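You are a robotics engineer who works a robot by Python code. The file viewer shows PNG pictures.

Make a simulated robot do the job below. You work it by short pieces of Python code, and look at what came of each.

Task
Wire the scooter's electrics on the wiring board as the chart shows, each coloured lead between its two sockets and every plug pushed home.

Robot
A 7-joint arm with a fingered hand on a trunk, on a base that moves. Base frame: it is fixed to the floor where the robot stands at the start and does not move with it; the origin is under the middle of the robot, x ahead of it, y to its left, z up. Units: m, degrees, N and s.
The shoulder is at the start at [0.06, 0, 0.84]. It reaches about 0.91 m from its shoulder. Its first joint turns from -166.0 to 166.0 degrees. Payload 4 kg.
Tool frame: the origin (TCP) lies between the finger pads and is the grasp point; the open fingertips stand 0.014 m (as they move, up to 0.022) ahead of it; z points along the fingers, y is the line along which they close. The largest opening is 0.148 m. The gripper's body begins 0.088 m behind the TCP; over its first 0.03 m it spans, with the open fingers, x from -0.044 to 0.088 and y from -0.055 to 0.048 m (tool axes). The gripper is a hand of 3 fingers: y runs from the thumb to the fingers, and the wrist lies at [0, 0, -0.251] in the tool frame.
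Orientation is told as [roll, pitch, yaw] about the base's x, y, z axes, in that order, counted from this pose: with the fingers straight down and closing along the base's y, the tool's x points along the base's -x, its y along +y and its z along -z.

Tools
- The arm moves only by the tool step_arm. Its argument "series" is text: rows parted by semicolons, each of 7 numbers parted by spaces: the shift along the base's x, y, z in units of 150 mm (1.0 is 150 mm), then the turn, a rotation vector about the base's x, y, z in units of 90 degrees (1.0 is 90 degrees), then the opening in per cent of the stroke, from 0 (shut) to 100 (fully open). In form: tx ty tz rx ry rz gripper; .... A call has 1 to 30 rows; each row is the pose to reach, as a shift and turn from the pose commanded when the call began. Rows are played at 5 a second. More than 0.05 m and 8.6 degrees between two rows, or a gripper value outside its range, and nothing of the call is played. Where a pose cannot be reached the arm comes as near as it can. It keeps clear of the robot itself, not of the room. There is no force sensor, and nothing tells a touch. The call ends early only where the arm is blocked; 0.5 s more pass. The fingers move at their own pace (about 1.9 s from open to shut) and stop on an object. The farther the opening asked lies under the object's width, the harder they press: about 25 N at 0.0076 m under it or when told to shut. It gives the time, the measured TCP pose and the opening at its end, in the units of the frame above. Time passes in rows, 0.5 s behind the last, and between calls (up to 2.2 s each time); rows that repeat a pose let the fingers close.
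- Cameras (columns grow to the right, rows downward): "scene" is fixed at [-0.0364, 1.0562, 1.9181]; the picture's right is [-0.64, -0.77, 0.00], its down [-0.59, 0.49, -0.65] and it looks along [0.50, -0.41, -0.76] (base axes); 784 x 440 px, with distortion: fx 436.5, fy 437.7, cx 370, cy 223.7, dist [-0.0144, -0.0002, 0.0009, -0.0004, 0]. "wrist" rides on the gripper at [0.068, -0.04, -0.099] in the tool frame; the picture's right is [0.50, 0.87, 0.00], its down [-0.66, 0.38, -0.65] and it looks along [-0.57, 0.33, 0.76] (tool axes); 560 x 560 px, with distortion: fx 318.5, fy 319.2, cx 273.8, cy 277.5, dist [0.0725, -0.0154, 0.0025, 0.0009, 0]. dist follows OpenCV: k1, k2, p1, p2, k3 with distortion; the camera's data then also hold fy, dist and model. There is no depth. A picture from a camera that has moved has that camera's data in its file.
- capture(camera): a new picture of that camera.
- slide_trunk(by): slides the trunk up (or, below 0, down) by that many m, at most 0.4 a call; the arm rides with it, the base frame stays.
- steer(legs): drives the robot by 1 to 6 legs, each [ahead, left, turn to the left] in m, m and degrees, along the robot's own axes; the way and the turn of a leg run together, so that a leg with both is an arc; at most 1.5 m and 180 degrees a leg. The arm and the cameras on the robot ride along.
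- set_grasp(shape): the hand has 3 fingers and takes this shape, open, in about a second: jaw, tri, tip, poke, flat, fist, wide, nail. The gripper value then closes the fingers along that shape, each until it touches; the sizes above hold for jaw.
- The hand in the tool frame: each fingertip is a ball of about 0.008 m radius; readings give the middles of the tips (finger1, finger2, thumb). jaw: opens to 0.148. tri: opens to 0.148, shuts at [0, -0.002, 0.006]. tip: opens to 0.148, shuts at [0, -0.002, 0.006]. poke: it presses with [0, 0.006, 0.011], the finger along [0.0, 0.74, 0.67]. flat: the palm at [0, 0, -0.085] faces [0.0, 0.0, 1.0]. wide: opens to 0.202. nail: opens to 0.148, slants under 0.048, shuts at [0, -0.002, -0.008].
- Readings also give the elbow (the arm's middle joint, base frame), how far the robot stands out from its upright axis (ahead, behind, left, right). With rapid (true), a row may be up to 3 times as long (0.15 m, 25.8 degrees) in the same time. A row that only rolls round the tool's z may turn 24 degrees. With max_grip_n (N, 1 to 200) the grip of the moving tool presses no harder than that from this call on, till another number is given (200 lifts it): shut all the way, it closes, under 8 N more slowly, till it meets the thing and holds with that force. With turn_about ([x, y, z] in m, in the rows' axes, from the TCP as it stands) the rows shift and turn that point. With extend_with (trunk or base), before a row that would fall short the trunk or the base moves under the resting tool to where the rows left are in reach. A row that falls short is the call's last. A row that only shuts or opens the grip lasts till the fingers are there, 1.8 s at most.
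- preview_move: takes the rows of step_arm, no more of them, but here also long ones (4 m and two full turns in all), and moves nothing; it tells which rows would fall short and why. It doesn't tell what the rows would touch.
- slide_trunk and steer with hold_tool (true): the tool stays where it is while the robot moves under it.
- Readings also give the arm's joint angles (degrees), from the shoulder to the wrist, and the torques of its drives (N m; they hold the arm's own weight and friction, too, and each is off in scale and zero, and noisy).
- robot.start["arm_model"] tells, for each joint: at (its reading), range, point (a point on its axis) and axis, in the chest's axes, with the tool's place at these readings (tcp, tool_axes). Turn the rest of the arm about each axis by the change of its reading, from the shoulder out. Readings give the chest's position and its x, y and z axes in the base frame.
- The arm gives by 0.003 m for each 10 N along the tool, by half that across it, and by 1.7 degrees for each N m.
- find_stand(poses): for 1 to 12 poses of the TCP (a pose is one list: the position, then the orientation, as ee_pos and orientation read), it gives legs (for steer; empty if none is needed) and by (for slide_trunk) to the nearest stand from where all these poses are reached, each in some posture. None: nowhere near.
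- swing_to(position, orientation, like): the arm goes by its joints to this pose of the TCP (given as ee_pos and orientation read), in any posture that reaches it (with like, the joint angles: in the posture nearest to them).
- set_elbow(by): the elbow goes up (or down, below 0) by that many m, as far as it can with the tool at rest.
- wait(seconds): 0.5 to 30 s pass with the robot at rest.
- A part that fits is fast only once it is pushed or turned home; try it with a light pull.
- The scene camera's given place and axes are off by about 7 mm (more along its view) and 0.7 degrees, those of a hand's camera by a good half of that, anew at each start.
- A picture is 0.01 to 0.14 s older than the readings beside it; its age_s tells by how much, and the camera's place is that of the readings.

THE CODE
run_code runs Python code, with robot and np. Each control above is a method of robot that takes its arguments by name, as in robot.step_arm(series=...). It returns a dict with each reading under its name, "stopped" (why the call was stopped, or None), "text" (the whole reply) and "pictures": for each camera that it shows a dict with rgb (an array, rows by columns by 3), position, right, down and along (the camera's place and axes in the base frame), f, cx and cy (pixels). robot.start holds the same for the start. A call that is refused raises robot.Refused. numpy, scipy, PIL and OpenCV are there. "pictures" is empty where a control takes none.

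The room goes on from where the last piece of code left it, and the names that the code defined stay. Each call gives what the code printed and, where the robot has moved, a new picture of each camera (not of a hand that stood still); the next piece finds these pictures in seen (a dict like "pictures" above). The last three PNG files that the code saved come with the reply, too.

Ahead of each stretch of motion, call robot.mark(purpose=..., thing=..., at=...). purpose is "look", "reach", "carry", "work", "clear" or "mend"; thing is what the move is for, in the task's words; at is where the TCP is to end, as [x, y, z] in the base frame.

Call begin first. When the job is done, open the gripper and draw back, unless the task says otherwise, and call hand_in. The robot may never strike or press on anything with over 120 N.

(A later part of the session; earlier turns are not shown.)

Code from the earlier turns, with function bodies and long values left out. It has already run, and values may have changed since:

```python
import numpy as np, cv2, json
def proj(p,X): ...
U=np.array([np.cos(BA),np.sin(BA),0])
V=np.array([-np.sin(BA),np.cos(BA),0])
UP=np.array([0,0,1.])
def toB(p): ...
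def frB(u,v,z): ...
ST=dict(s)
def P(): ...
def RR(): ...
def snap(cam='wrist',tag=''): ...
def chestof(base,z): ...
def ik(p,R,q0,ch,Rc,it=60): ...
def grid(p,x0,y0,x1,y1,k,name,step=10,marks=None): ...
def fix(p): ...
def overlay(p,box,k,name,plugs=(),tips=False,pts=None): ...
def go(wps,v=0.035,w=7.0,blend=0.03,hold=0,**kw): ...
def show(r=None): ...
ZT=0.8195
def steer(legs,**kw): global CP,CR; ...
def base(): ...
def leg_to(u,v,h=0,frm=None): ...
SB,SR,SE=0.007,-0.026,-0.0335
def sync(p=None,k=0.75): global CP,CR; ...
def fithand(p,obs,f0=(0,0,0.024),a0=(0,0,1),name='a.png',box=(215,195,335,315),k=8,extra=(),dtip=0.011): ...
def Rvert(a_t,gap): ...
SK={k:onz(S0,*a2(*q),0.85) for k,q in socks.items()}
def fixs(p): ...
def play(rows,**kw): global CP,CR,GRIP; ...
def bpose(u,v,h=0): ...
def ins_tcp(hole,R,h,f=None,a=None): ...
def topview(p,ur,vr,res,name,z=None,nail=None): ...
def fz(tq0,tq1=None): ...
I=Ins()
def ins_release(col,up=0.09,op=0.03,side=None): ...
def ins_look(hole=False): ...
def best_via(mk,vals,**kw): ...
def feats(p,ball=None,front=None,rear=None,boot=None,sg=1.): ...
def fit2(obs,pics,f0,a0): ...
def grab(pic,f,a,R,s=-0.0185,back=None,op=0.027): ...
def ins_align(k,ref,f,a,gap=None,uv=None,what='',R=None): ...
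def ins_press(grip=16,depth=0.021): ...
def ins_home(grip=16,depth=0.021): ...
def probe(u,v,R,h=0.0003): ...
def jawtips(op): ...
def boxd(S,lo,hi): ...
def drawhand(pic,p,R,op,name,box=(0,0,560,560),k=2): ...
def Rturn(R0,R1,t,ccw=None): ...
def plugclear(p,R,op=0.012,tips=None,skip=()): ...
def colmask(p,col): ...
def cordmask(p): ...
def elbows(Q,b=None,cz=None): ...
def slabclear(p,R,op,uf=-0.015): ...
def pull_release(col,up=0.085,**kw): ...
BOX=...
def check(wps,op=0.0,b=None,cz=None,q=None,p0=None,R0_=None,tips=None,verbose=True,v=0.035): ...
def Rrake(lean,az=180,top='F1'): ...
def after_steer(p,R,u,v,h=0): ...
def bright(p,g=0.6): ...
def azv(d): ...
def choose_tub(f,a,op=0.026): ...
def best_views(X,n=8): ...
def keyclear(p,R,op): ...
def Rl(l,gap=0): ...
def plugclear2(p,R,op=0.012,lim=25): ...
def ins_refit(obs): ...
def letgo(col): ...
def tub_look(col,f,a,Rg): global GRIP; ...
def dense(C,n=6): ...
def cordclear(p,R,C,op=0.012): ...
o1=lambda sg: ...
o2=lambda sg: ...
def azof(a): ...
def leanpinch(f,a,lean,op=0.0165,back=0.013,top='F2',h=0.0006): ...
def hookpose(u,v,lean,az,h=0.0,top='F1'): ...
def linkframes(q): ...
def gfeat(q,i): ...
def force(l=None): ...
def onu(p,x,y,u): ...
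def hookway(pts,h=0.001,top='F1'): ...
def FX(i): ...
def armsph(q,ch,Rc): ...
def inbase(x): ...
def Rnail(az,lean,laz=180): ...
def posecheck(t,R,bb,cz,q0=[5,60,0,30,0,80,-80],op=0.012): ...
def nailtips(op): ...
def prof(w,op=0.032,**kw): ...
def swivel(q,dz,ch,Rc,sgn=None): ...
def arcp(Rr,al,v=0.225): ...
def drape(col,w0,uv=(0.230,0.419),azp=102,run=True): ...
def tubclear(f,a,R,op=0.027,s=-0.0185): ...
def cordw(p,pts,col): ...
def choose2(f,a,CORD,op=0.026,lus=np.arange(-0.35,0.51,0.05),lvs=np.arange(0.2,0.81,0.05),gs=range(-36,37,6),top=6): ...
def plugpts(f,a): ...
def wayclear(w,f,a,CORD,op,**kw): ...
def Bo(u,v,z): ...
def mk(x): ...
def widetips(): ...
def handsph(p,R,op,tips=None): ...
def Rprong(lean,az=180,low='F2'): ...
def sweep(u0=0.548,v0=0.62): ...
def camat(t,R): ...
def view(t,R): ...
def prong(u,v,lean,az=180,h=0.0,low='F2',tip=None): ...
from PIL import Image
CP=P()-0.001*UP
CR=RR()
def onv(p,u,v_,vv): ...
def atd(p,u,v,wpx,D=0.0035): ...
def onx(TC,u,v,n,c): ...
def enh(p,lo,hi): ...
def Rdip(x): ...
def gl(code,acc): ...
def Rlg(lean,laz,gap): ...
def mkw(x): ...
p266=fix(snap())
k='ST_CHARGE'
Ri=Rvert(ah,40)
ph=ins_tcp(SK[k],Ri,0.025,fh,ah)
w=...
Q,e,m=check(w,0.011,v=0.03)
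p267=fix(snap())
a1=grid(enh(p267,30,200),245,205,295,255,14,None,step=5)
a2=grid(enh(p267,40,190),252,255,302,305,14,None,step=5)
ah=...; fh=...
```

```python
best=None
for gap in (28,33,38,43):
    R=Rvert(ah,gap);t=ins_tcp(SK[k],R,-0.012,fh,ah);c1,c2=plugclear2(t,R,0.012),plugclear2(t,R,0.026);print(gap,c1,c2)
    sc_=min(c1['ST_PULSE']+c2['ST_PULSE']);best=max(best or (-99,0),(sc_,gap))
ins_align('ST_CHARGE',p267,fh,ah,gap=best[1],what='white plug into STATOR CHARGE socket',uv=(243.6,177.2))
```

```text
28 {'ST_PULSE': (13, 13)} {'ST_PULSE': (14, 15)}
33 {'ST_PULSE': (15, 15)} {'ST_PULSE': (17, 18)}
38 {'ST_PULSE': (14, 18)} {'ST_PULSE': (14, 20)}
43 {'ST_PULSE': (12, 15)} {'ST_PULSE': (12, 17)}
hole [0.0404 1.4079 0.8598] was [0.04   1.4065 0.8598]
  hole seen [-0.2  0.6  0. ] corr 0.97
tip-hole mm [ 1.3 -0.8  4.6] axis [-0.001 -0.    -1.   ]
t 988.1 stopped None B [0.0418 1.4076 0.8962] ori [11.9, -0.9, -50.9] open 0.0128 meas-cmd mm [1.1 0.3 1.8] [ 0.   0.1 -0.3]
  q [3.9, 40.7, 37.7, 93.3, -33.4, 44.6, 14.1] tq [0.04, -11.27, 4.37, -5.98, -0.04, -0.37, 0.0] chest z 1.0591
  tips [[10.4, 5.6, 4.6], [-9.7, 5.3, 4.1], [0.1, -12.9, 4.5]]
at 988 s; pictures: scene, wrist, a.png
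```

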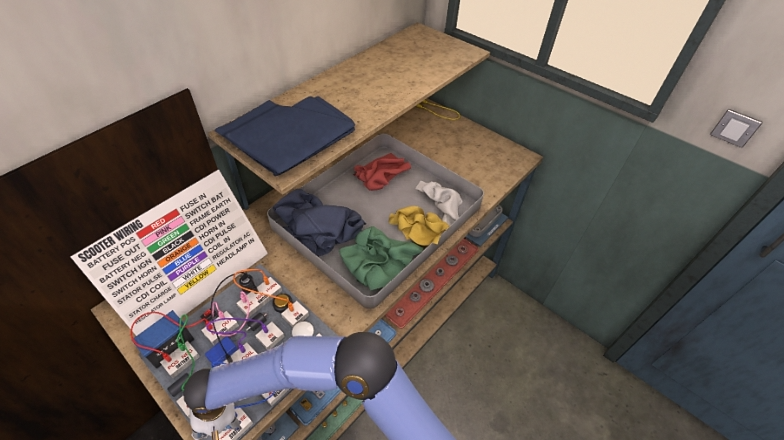

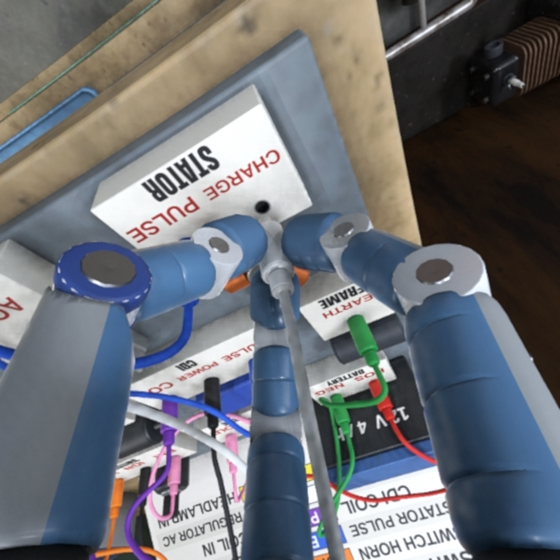

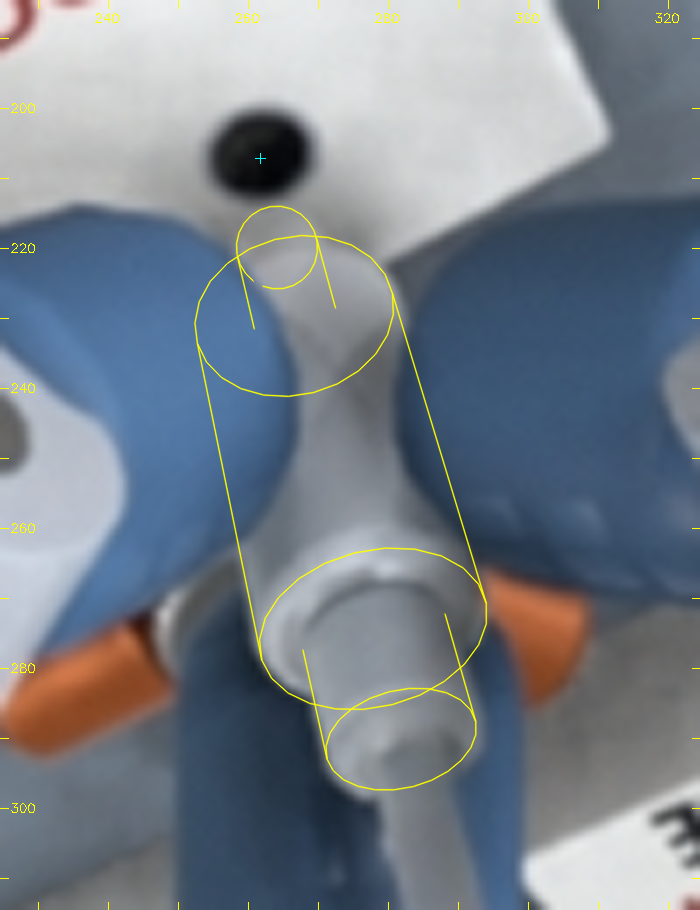

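```python
print(ins_press())
```

```text
reg [ 0.4 -1.1 -0.1] score 0.96 TCP [0.0409 1.4079 0.8872]
tip-hole mm [ 0.3 -0.  -3.7] axis [ 0.001 -0.001 -1.   ]
half in, F 2.1 shift [-0. -0.  0.]
t 990.8 stopped None B [0.0398 1.4089 0.8783] ori [12.2, -1.1, -51.0] open 0.0128 meas-cmd mm [1.  1.1 9.6] [ 0.1 -0.3 -0.4]
  q [2.6, 42.1, 36.0, 94.3, -34.7, 41.9, 15.5] tq [-0.65, -4.53, 1.52, -0.65, 0.21, -0.34, 0.0] chest z 1.0597
  tips [[9.2, 5.3, 4.5], [-9.8, 5.5, 4.2], [0.1, -10.5, 4.0]]
  reg [ 0.1 -1.  -0.3] score 0.95 TCP [0.0403 1.4079 0.8783]
tip-hole mm [ -0.2  -0.  -12.6] axis [ 0.006 -0.    -1.   ]
pressed, F 14.9
True
at 991 s; pictures: scene, wrist, b.png, a.png
```

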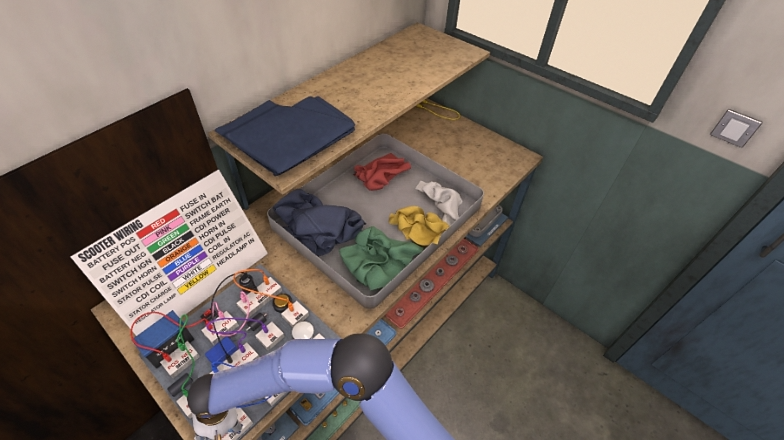

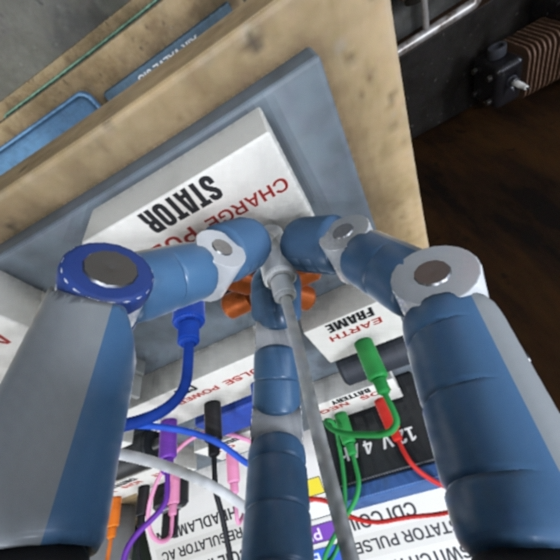

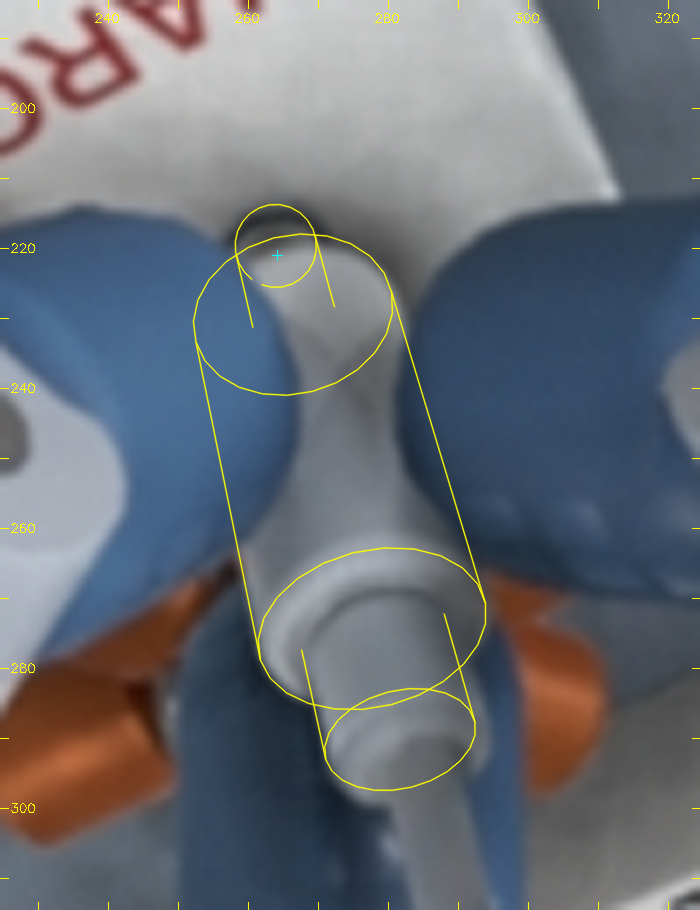

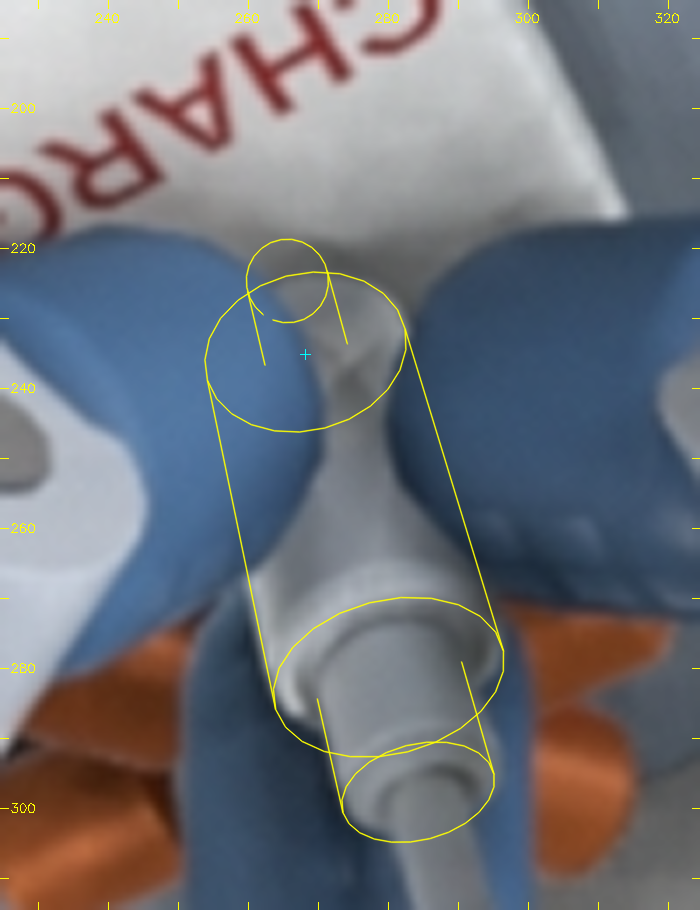

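```python
p268=pull_release('white',op=0.028,up=0.045);print(force())
s268=fixs(snap('scene'));grid(bright(s268,0.8),160,340,300,440,8,'b.png')
```

```text
t 991.7 stopped None B [0.0406 1.4088 0.8801] ori [11.9, -1.0, -50.9] open 0.0121 meas-cmd mm [1.3 0.7 0.9] [-0.   0.  -0.3]
  q [2.9, 41.7, 36.3, 94.3, -34.2, 42.4, 15.1] tq [0.06, -10.96, 4.45, -5.88, 0.07, -0.25, -0.01] chest z 1.059
  tips [[8.5, 5.2, 5.8], [-9.8, 5.5, 4.2], [0.1, -10.5, 4.0]]
  reg [-0.6 -0.9 -0.6] score 0.95 TCP [0.0402 1.4077 0.8799]
tip-hole mm [ -0.5  -0.3 -11. ] axis [-0.001 -0.002 -1.   ]
pull, F 0.5
rise mm 1.6
NOT RELEASED
(array([-0.1, -0.6,  0.3]), array([-0.33,  0.4 ,  0.42, -0.25,  0.05, -0.  , -0.  ]))
at 992 s; pictures: scene, wrist, c.png, b.png
```

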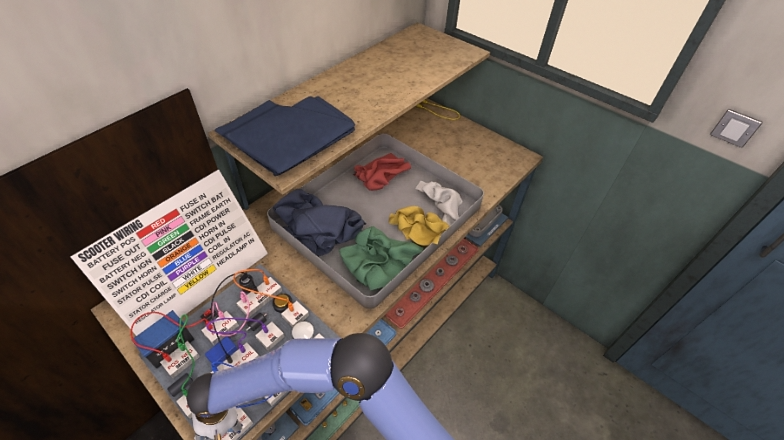

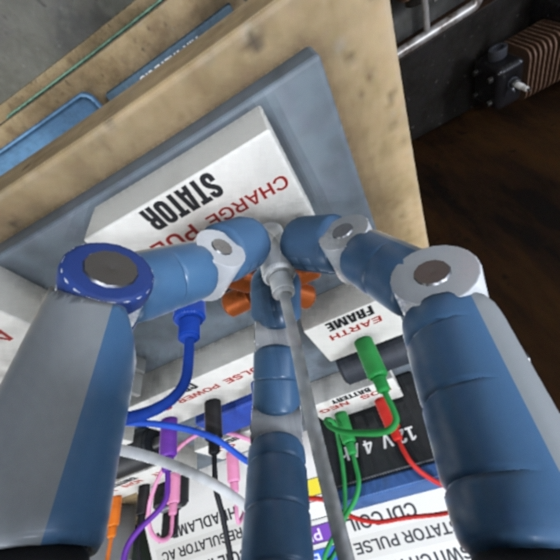

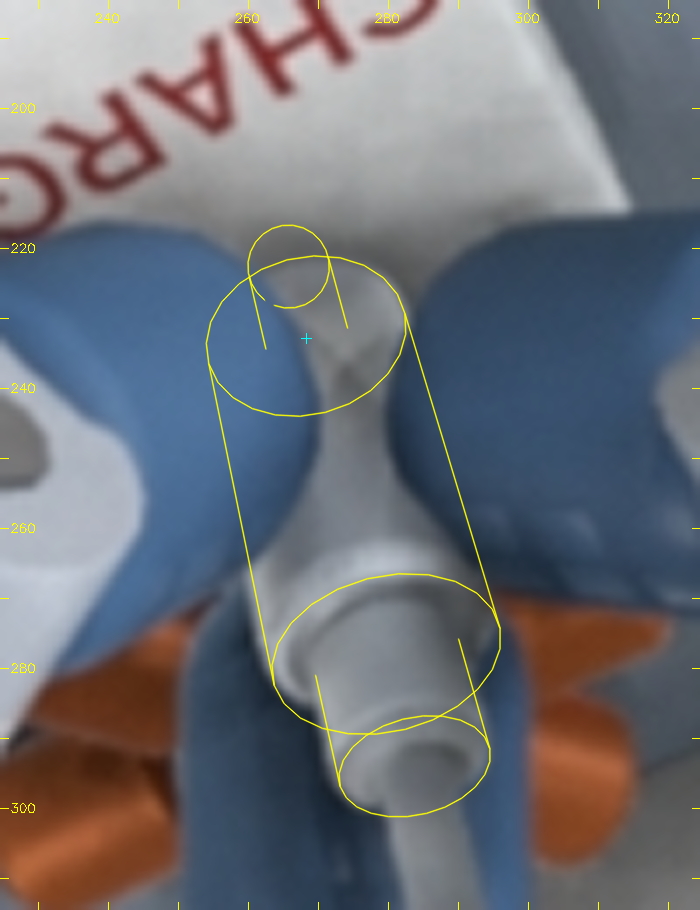

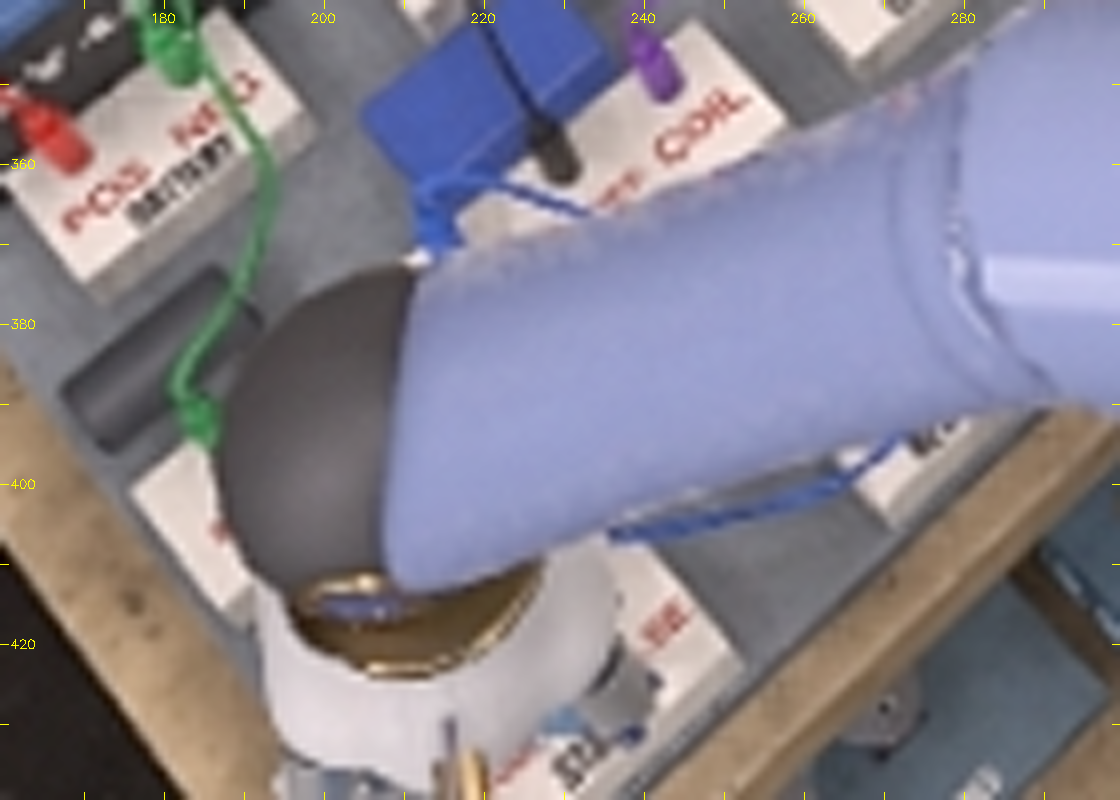

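```python
play([(CP+0.0018*UP,CR,0.),(CP+0.0036*UP,CR,0.)]);show()
q,e=ins_look();F=fz(I.tq0);dz=(q['P']-I.qp['P'])[2];print('pull',F,force(),'rise',round(dz*1e3,1))
overlay(q,(225,185,325,315),7,'c.png',plugs=[(I.H,-UP)],pts=[I.H])
if F<-1.5 and dz<0.0035:
    ins_release('white',up=0.045,op=0.028);print(force())
    p268=fix(snap('wrist'));c=proj(p268,I.H+0.015*UP)[0].astype(int);overlay(p268,(c[0]-60,c[1]-60,c[0]+60,c[1]+60),6,'a.png',plugs=[(I.H,-UP)])
```

```text
t 992.5 stopped None B [0.0404 1.41   0.8807] ori [11.9, -1.0, -50.9] open 0.0115 meas-cmd mm [ 1.   1.9 -2.1] [-0.   0.  -0.3]
  q [2.8, 41.6, 36.4, 94.2, -34.0, 42.7, 15.0] tq [0.24, -14.31, 7.13, -9.0, 0.07, -1.04, -0.02] chest z 1.0592
  tips [[8.5, 5.2, 5.8], [-10.2, 5.0, 3.3], [0.1, -12.5, 5.5]]
  reg [-0.1 -1.3 -0.1] score 0.95 TCP [0.0405 1.4082 0.8815]
tip-hole mm [-0.2  0.2 -9.5] axis [-0.001 -0.002 -1.   ]
pull -8.0 (array([-0.9, -2.3, -7.8]), array([-0.15, -2.96,  3.1 , -3.36,  0.05, -0.79, -0.01])) rise 3.1
t 994.6 stopped None B [0.0312 1.4037 0.9255] ori [12.0, -1.0, -50.9] open 0.0278 meas-cmd mm [ 0.2 -0.1 -0.2] [ 0.  -0.1 -0.3]
  q [5.3, 36.6, 39.2, 94.3, -30.3, 47.0, 12.4] tq [0.17, -10.25, 4.32, -6.3, 0.1, -0.17, -0.04] chest z 1.0593
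  tips [[18.3, 10.1, 6.1], [-19.5, 10.0, 5.8], [0.0, -21.9, 6.0]]
(array([ 0.2, -0.4,  0.1]), array([-0.22,  0.47,  0.43, -0.28,  0.08,  0.08, -0.03]))
at 995 s; pictures: scene, wrist, c.png, a.png
```

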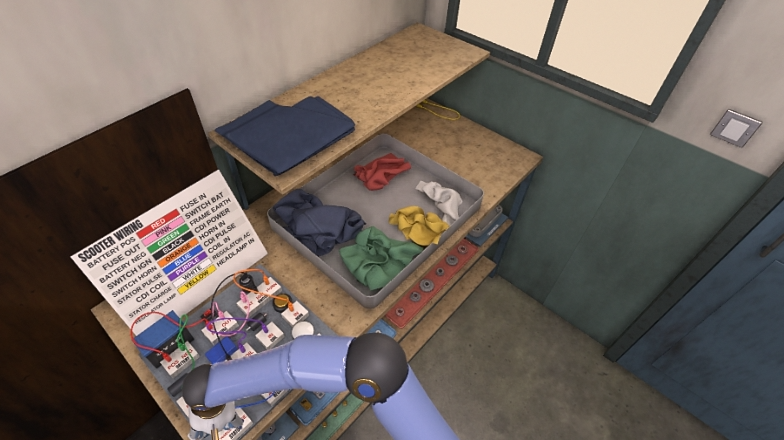

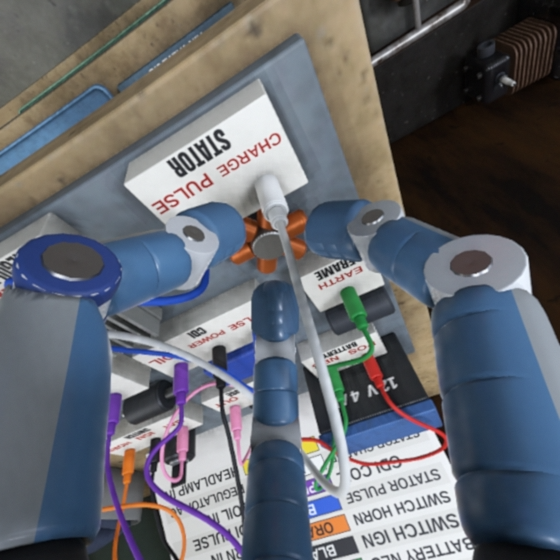

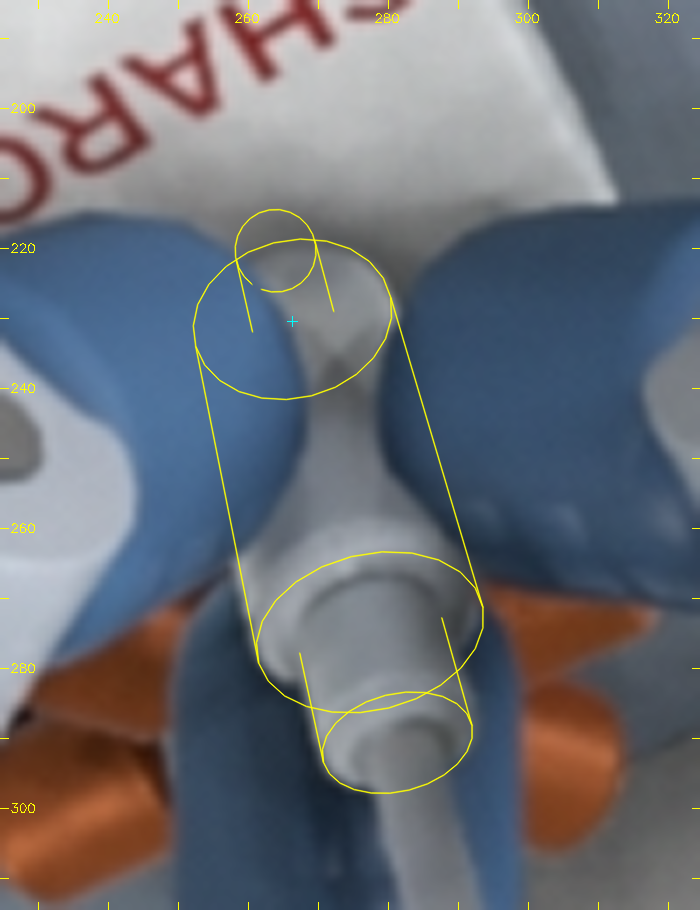

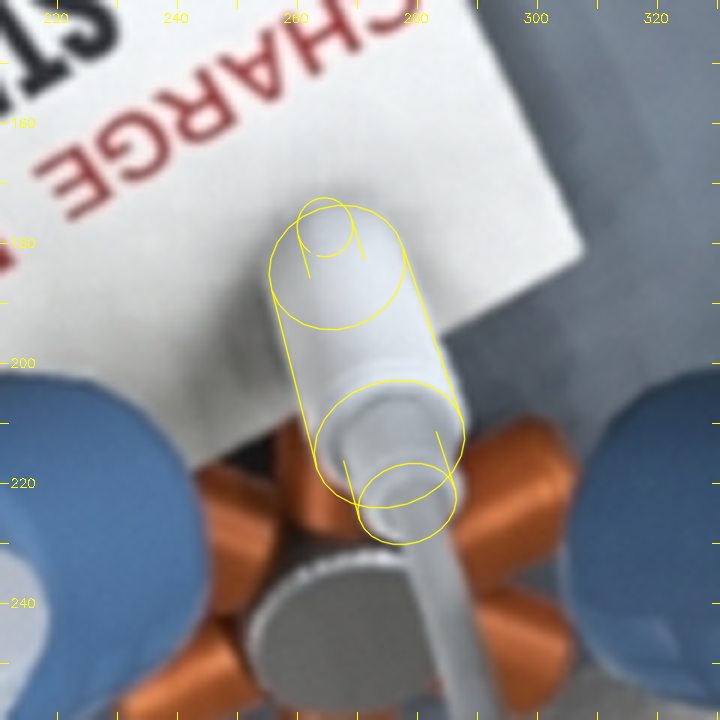

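```python
jt=jawtips(0.0);print((jt*1e3).round(1))
def rakep(u,v,R,h=0.0003,tips=None):
    t=(jawtips(0.0) if tips is None else tips)@R.T;i=t[:,2].argmin();lo=t[t[:,2]<t[i,2]+0.003].mean(0)
    p=frB(u,v,0)-np.r_[lo[:2],0];p[2]=ZT+0.008+h-t[i,2];return p,R,None
b1=bpose(-0.39,0.335)
for lean,az in [(45,150),(50,150),(45,140),(40,145)]:
    R=Rrake(lean,az);p,_,_=rakep(0.415,0.037,R);ch,Rc=chestof(b1,1.059);q,e,pts=ik(p,R,[20,50,10,70,0,20,80],ch,Rc,it=100)
    S=np.r_[handsph(p,R,0.0),armsph(q,ch,Rc)];print(lean,az,q.round(0),round(e,4),{k_:round(1e3*boxd(S,*BOX[k_]).min()) for k_ in('shelf','wallR','window','bench','post')},[toB(p+R@t).round(3).tolist() for t in jt])
Rtr=Rrake(22,150)
w=[(frB(-0.02,1.40,0.95),None,None),(frB(-0.075,1.37,0.985),Rturn(CR,Rtr,(0.3,0.15)),None)]
Q,e,m=check(w,0.028)
```

```text
[[ 6.9  4.   6. ]
 [-6.9  4.   6. ]
 [ 0.  -8.   6. ]]
45 150 [16. 70. -8. 51. -9. 16. 82.] 0.0 {'shelf': 80, 'wallR': 33, 'window': 87, 'bench': -1, 'post': 155} [[0.422, 0.033, 0.836], [0.412, 0.031, 0.828], [0.418, 0.043, 0.828]]
50 150 [ 13.  69. -14.  57.  -7.   6.  85.] 0.0 {'shelf': 95, 'wallR': 34, 'window': 103, 'bench': -1, 'post': 156} [[0.422, 0.033, 0.837], [0.412, 0.031, 0.828], [0.418, 0.043, 0.828]]
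45 140 [  9.  73. -20.  46.  -7.  22.  97.] 0.0 {'shelf': 74, 'wallR': 43, 'window': 109, 'bench': -1, 'post': 144} [[0.422, 0.032, 0.836], [0.411, 0.032, 0.828], [0.419, 0.042, 0.828]]
40 145 [16. 74. -9. 39. -8. 29. 86.] 0.0 {'shelf': 65, 'wallR': 37, 'window': 83, 'bench': -1, 'post': 143} [[0.423, 0.032, 0.836], [0.411, 0.031, 0.828], [0.419, 0.043, 0.828]]
rows 7 ik err 0.0001 q end [  9.  12.  42. 116. -20.  45.  30.] travel 84 max|q| [  9.  37.  42. 116.  30.  47.  30.] min q4 94.0 
  clear mm {}
at 995 s; pictures: none, as the robot has not moved
```

```python
robot.mark(purpose='clear',thing='white lead',at=list(map(float,w[-1][0])))
go(w,v=0.025,blend=0.012);show();print(force())
s269=fixs(snap('scene'));p269=fix(snap())
```

```text
t 996.7 stopped None B [-0.0731  1.3723  0.9853] ori [13.1, -2.5, -69.3] open 0.0278 meas-cmd mm [1.6 2.5 0.3] [ 0.2 -0.2 -0.1]
  q [10.0, 12.7, 42.4, 115.2, -20.8, 45.2, 30.1] tq [0.64, -6.66, 1.88, -6.76, 0.03, -0.15, -0.04] chest z 1.0592
  tips [[18.3, 10.1, 6.1], [-19.5, 10.0, 5.8], [0.0, -21.9, 6.0]]
(array([ 0.6, -0. , -1. ]), array([ 0.25, -0.08,  0.42, -0.29,  0.06,  0.08, -0.03]))
at 997 s; pictures: scene, wrist
```

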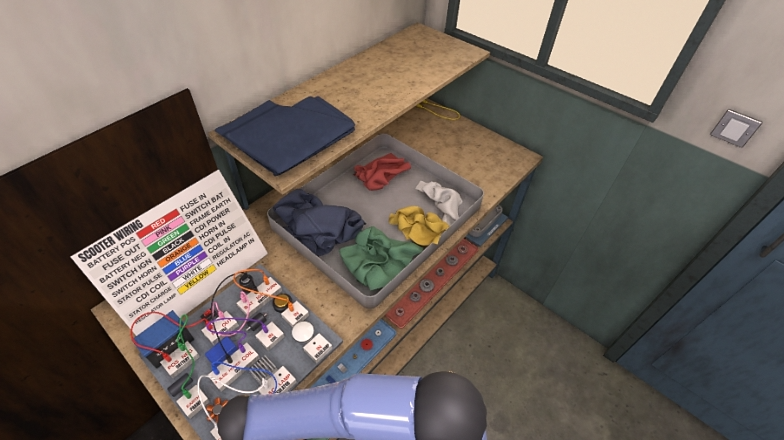

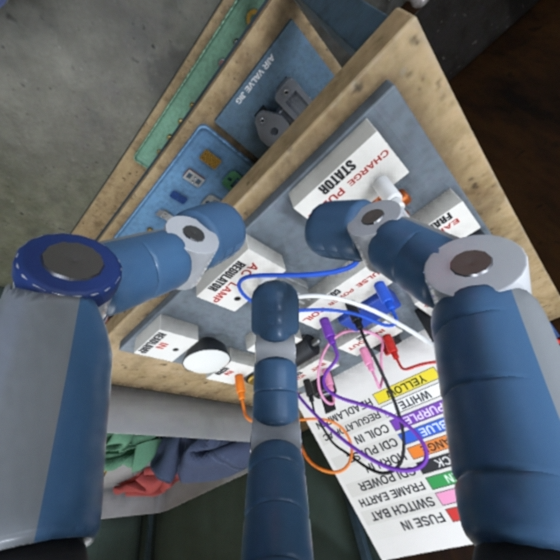

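```python
w=[(frB(-0.075,1.25,1.0),Rturn(CR,Rtr,(0.6,0.5)),0.),(frB(-0.04,1.08,1.0),Rtr,None)]
Q,e,m=check(w,0.01);print(Q[::3].round(0))
p1,R1,b1=after_steer(w[-1][0],Rtr,-0.39,0.335);print(toB(p1))
Rk=Rrake(46,148);pk=rakep(0.415,0.037,Rk)[0]
w2=[(frB(0.22,0.16,0.935),Rrake(38,149),None),(frB(0.35,0.075,0.885),Rk,None),(pk+0.028*UP,Rk,None)]
Q2,e2,m2=check(w2,0.0,b=b1,q=Q[-1],p0=p1,R0_=R1);print(Q2[::3].round(0))
```

```text
rows 17 ik err 0.0002 q end [ 28.   5.  19. 121. -16.  35.  92.] travel 148 max|q| [ 28.  13.  42. 125.  21.  45.  92.] min q4 115.0 
  clear mm {}
[[ 10.  13.  42. 115. -21.  45.  30.]
 [ 12.   9.  40. 119. -19.  43.  39.]
 [ 14.   4.  35. 122. -17.  42.  53.]
 [ 17.   1.  31. 124. -17.  41.  67.]
 [ 23.   1.  26. 125. -16.  37.  77.]
 [ 27.   4.  21. 122. -16.  35.  88.]]
[0.0936 0.2253 1.    ]
rows 14 ik err 0.0001 q end [ 25.  67.  13.  52. -53.  22. 111.] travel 366 max|q| [ 28.  67.  19. 121.  57.  35. 132.] min q4 52.0 
  clear mm {'bench': (27, 13, 2), 'wallR': (35, 13, 1)}
[[ 28.   5.  19. 121. -16.  35.  92.]
 [ 24.  14.  14. 118. -32.  25. 106.]
 [ 10.  28.  -4. 109. -55.  11. 130.]
 [ 10.  42.  -9.  92. -57.   7. 132.]
 [ 21.  59.   5.  66. -55.  16. 121.]]
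at 997 s; pictures: none, as the robot has not moved
```

```python
robot.mark(purpose='reach',thing='yellow lead',at=list(map(float,pk)))
go(w,v=0.038,w=8,max_grip_n=20)
steer([leg_to(-0.385,0.33)]);show();print(base())
p270=fix(snap());s270=fixs(snap('scene'))
grid(bright(s270,0.85),130,250,350,440,6,'b.png')
```

```text
t 1005.1 stopped None B [0.1099 0.2081 1.0006] ori [11.5, 18.9, -171.2] open 0.0 meas-cmd mm [1.  1.8 0.4] [-0.1  0.   0.1]
  q [26.3, 5.1, 16.7, 120.7, -16.0, 34.8, 91.9] tq [0.3, -6.48, 0.73, -6.64, 0.03, -0.6, -0.03] chest z 1.0593
  tips [[6.1, 4.3, 6.1], [-5.0, 4.1, 6.3], [0.6, -5.5, 6.7]]
[-0.3768  0.315   0.9   ]
at 1005 s; pictures: scene, wrist, b.png
```

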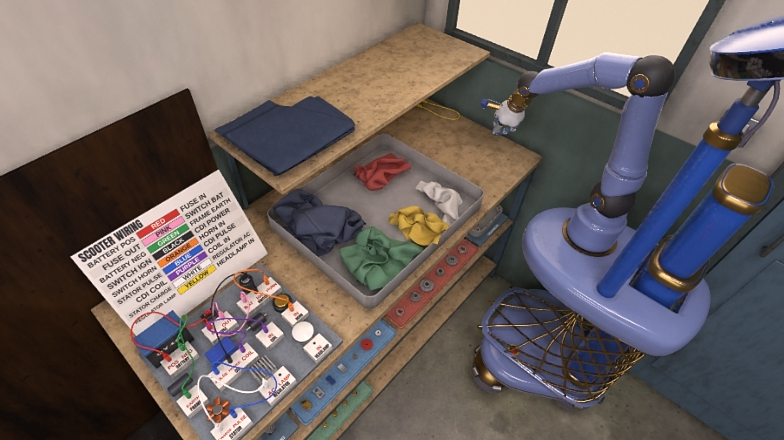

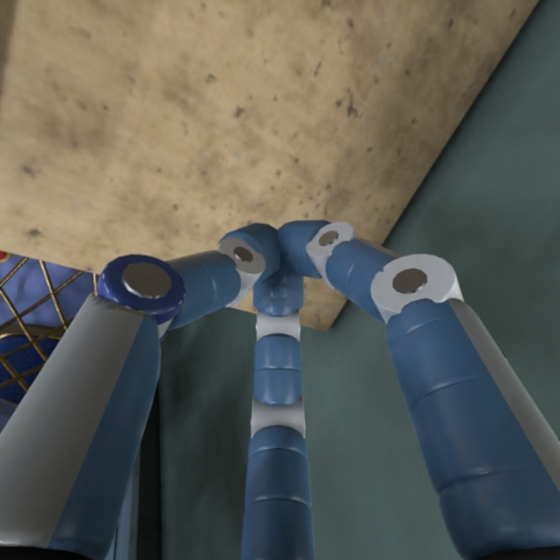

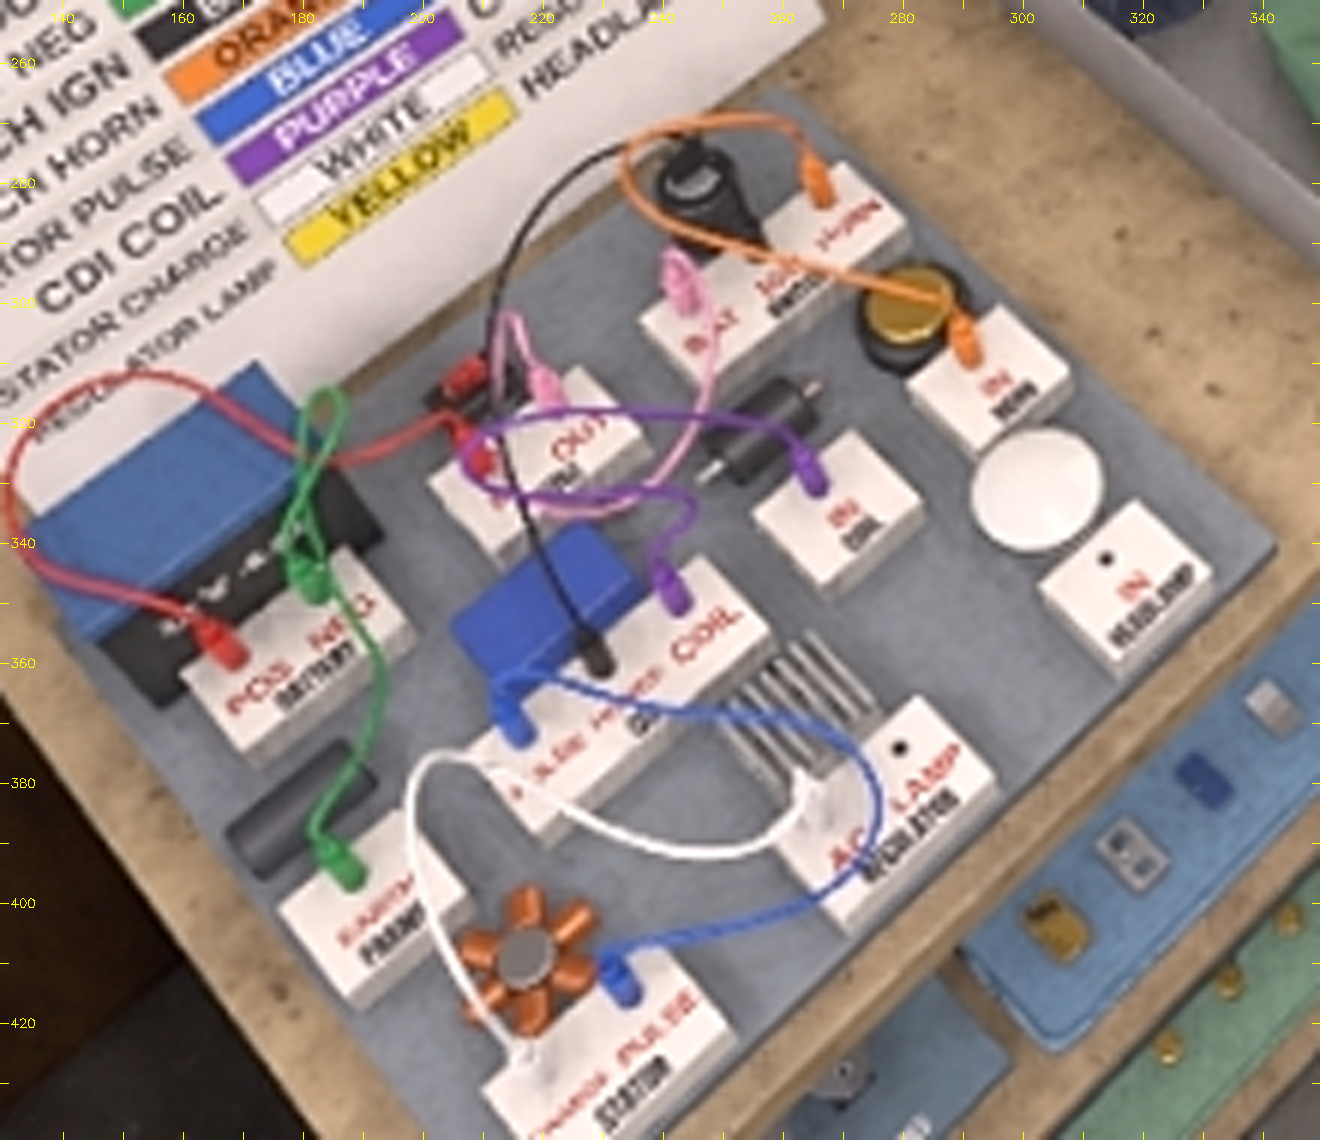

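```python
def mk2(x):
    l1,l2,az=x
    return [(frB(0.21,0.16,0.94),Rrake(l1,az),None),(frB(0.335,0.085,0.888),Rrake(l2,az),None),(pk+0.028*UP,Rk,None)]
Rk=Rrake(43,150);pk=rakep(0.415,0.037,Rk)[0]
x=best_via(mk2,[(l1,l2,az) for l1 in (22,26,30) for l2 in (34,38) for az in (150,156)])
w=mk2(x);Q,e,m=check(w,0.0);print(Q[::3].round(0))
if m['shelf'][0]>0.02 and m['wallR'][0]>0.02:
    go(w,v=0.03,hold=2);show()
    p271=fix(snap());topview(p271,(0.3,0.62),(-0.04,0.16),0.0003,'a.png',z=ZT+0.002)
```

```text
180 ((22, 34, 150), array([ 21.,  63.,   4.,  57., -32.,  20.,  97.]), np.float64(0.0))
182 ((26, 34, 150), array([ 22.,  63.,   5.,  57., -35.,  20.,  98.]), np.float64(0.0))
183 ((26, 34, 156), array([ 20.,  63.,   2.,  57., -29.,  19.,  95.]), np.float64(0.0))
rows 13 ik err 0.0 q end [ 21.  63.   4.  57. -32.  20.  97.] travel 180 max|q| [ 27.  63.  17. 121.  32.  35.  98.] min q4 57.0 
  clear mm {'shelf': (37, 9, 3), 'bench': (27, 12, 2), 'wallR': (33, 12, 1)}
[[ 26.   5.  17. 121. -16.  35.  92.]
 [ 26.  17.  15. 112. -21.  32.  94.]
 [ 24.  33.  11.  96. -26.  29.  96.]
 [ 22.  47.   6.  81. -30.  23.  97.]
 [ 21.  61.   4.  60. -32.  20.  97.]]
t 1008.8 stopped None B [0.4154 0.0375 0.8619] ori [24.9, 35.9, -165.2] open 0.0 meas-cmd mm [ 1.4  0.1 -1. ] [-0.   0.3  0.2]
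  q [20.4, 63.2, 3.2, 57.0, -30.6, 20.0, 95.5] tq [-0.11, -15.48, 0.02, -7.08, -0.09, -0.96, 0.02] chest z 1.0585
  tips [[6.1, 4.3, 6.1], [-5.0, 4.1, 6.3], [0.6, -5.5, 6.7]]
at 1009 s; pictures: scene, wrist, a.png
```

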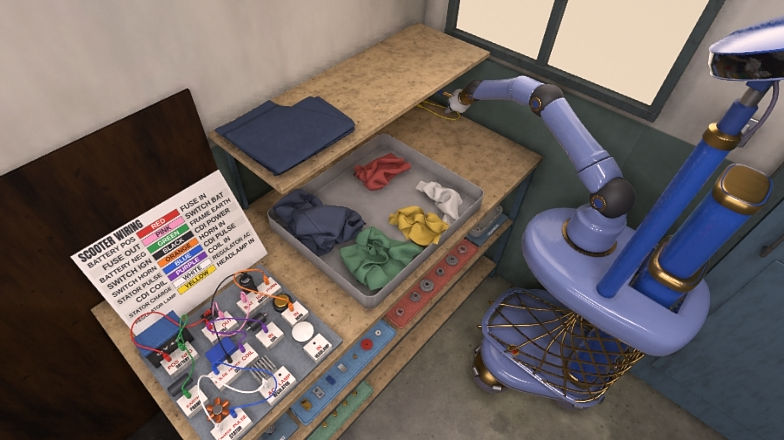

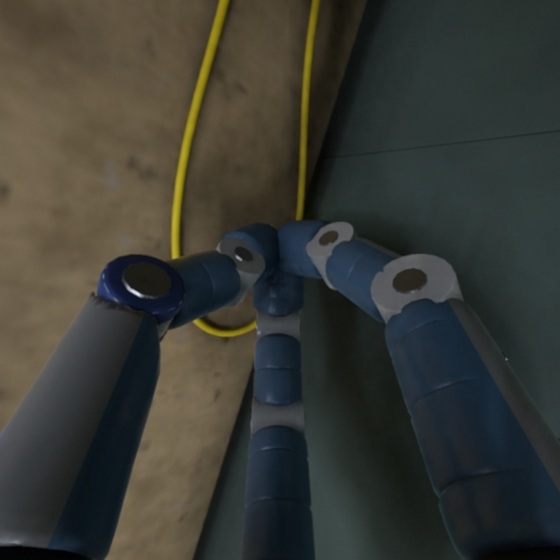

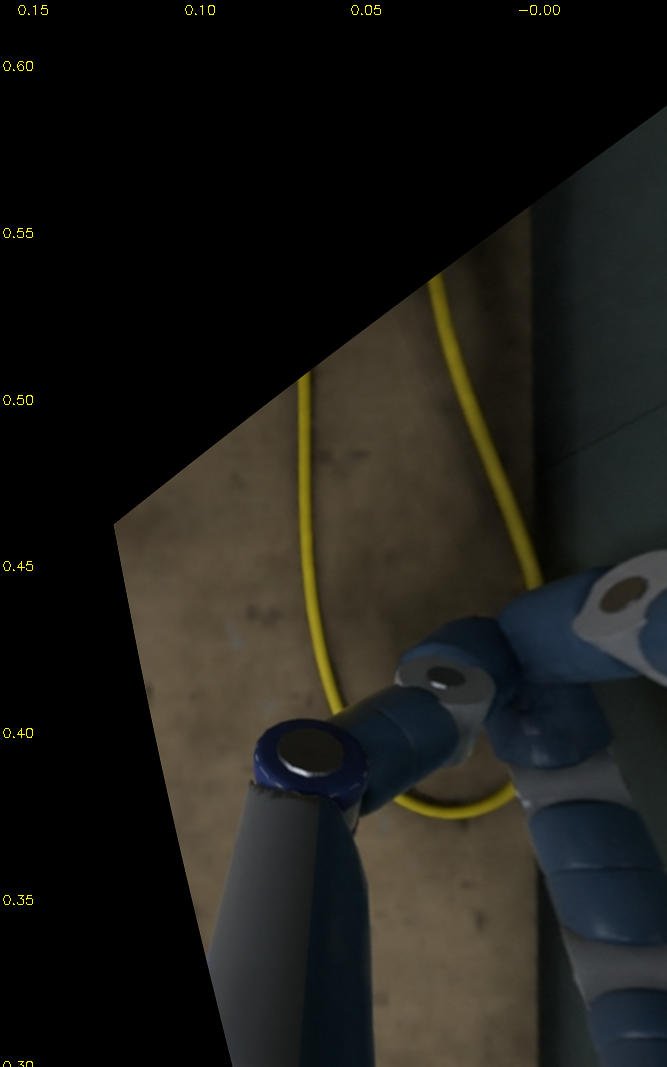

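```python
sync(p271);tp=np.array(ST['fingertips'])
Rk2=Rrake(40,150)
w=[rakep(0.41,0.035,Rk,0.004,tp),rakep(0.402,0.036,Rk,0.0,tp),rakep(0.37,0.055,Rk,0.0,tp),rakep(0.33,0.082,Rk2,0.0,tp)]
check(w,0.0,v=0.014)
robot.mark(purpose='carry',thing='yellow lead',at=list(map(float,rakep(0.06,0.115,Rrake(25,160),0,tp)[0])))
go(w,v=0.014,blend=0.004);show();print(force(),[toB(P()+RR()@t).round(4) for t in np.array(ST['fingertips'])])
p272=fix(snap());s272=fixs(snap('scene'));grid(bright(s272,0.7),400,80,520,160,9,'b.png')
```

```text
rows 11 ik err 0.0001 q end [ 10.  52. -11.  87. -31.   4. 107.] travel 98 max|q| [ 21.  64.  11.  87.  31.  20. 107.] min q4 57.0 
  clear mm {'shelf': (51, 0, 4), 'bench': (-2, 5, 2), 'wallR': (32, 1, 1)}
t 1011.4 stopped None B [0.3273 0.0863 0.8358] ori [23.1, 34.3, -166.4] open 0.0 meas-cmd mm [-1.2  2.5  1.7] [-0.2 -0.5  0. ]
  q [7.7, 51.1, -13.6, 88.6, -28.5, 2.3, 106.4] tq [0.32, -11.82, -1.61, -4.21, -0.02, 0.3, -0.02] chest z 1.0585
  tips [[6.1, 4.3, 6.1], [-5.6, 5.7, 6.4], [0.4, -4.6, 4.5]]
(array([ 4.4, -1.9,  0.7]), array([-0.07,  1.51,  0.71,  1.59, -0.06,  1.05, -0.02])) [array([0.3352, 0.0809, 0.836 ]), array([0.3257, 0.0782, 0.8296]), array([0.3306, 0.0892, 0.8311])]
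at 1011 s; pictures: scene, wrist, b.png
```

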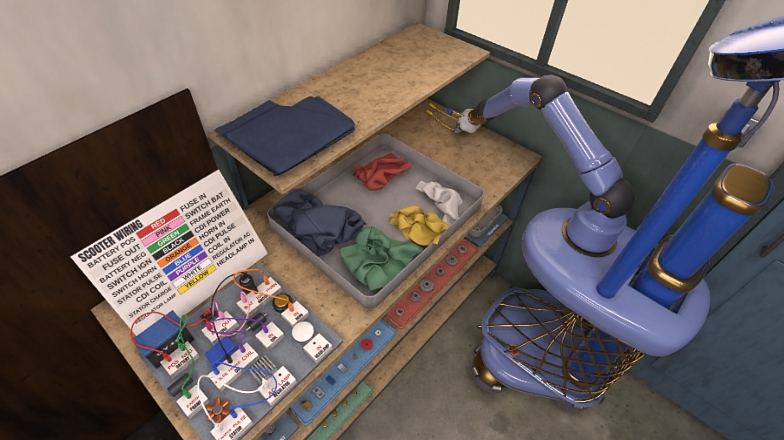

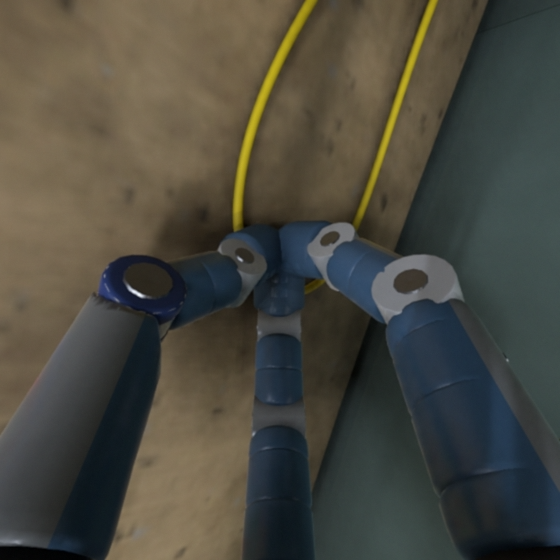

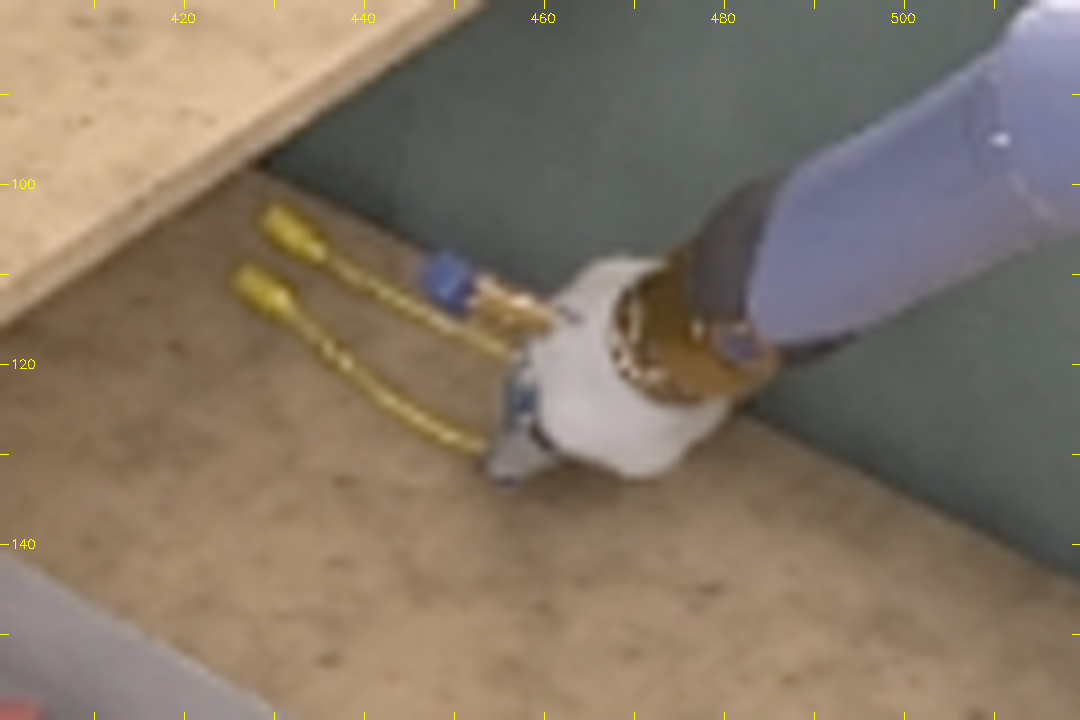

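```python
w=[rakep(0.27,0.103,Rrake(31,152),0.0003,tp),rakep(0.18,0.12,Rrake(20,155),0.0003,tp),rakep(0.062,0.125,Rrake(10,158),0.0,tp)]
Q,e,m=check(w,0.0,v=0.024);print(Q[::3].round(0))
go(w,v=0.024,blend=0.015);show();print(force(),[toB(P()+RR()@t).round(4) for t in np.array(ST['fingertips'])])
p273=fix(snap());s273=fixs(snap('scene'));grid(bright(s273,0.7),430,100,550,180,9,'b.png')
```

```text
rows 14 ik err 0.0001 q end [ 47.  29.  22. 123. -25.  22.  77.] travel 189 max|q| [ 47.  51.  22. 123.  31.  22. 106.] min q4 88.0 
  clear mm {'bench': (-2, 0, 2)}
[[  8.  51. -14.  89. -28.   2. 106.]
 [ 16.  46.  -3.  94. -31.   9. 101.]
 [ 26.  40.   8. 103. -30.  15.  94.]
 [ 35.  35.  15. 112. -28.  19.  86.]
 [ 44.  30.  20. 120. -26.  21.  80.]]
t 1014.7 stopped None B [0.0584 0.1277 0.8362] ori [5.3, 8.8, -165.2] open 0.0 meas-cmd mm [-2.   1.2  1.7] [-0.2 -0.2 -0. ]
  q [47.5, 28.0, 23.0, 123.8, -27.0, 22.0, 79.4] tq [0.44, -6.89, 1.23, -1.96, 0.11, 0.86, -0.03] chest z 1.0584
  tips [[6.1, 4.3, 6.1], [-5.6, 5.7, 6.4], [0.4, -4.6, 4.5]]
(array([ 3.7, -1.3,  2.9]), array([ 0.05,  1.99, -0.47,  2.5 ,  0.08,  1.14, -0.02])) [array([0.0659, 0.1239, 0.8315]), array([0.0547, 0.1208, 0.8296]), array([0.0589, 0.132 , 0.8314])]
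at 1015 s; pictures: scene, wrist, b.png
```

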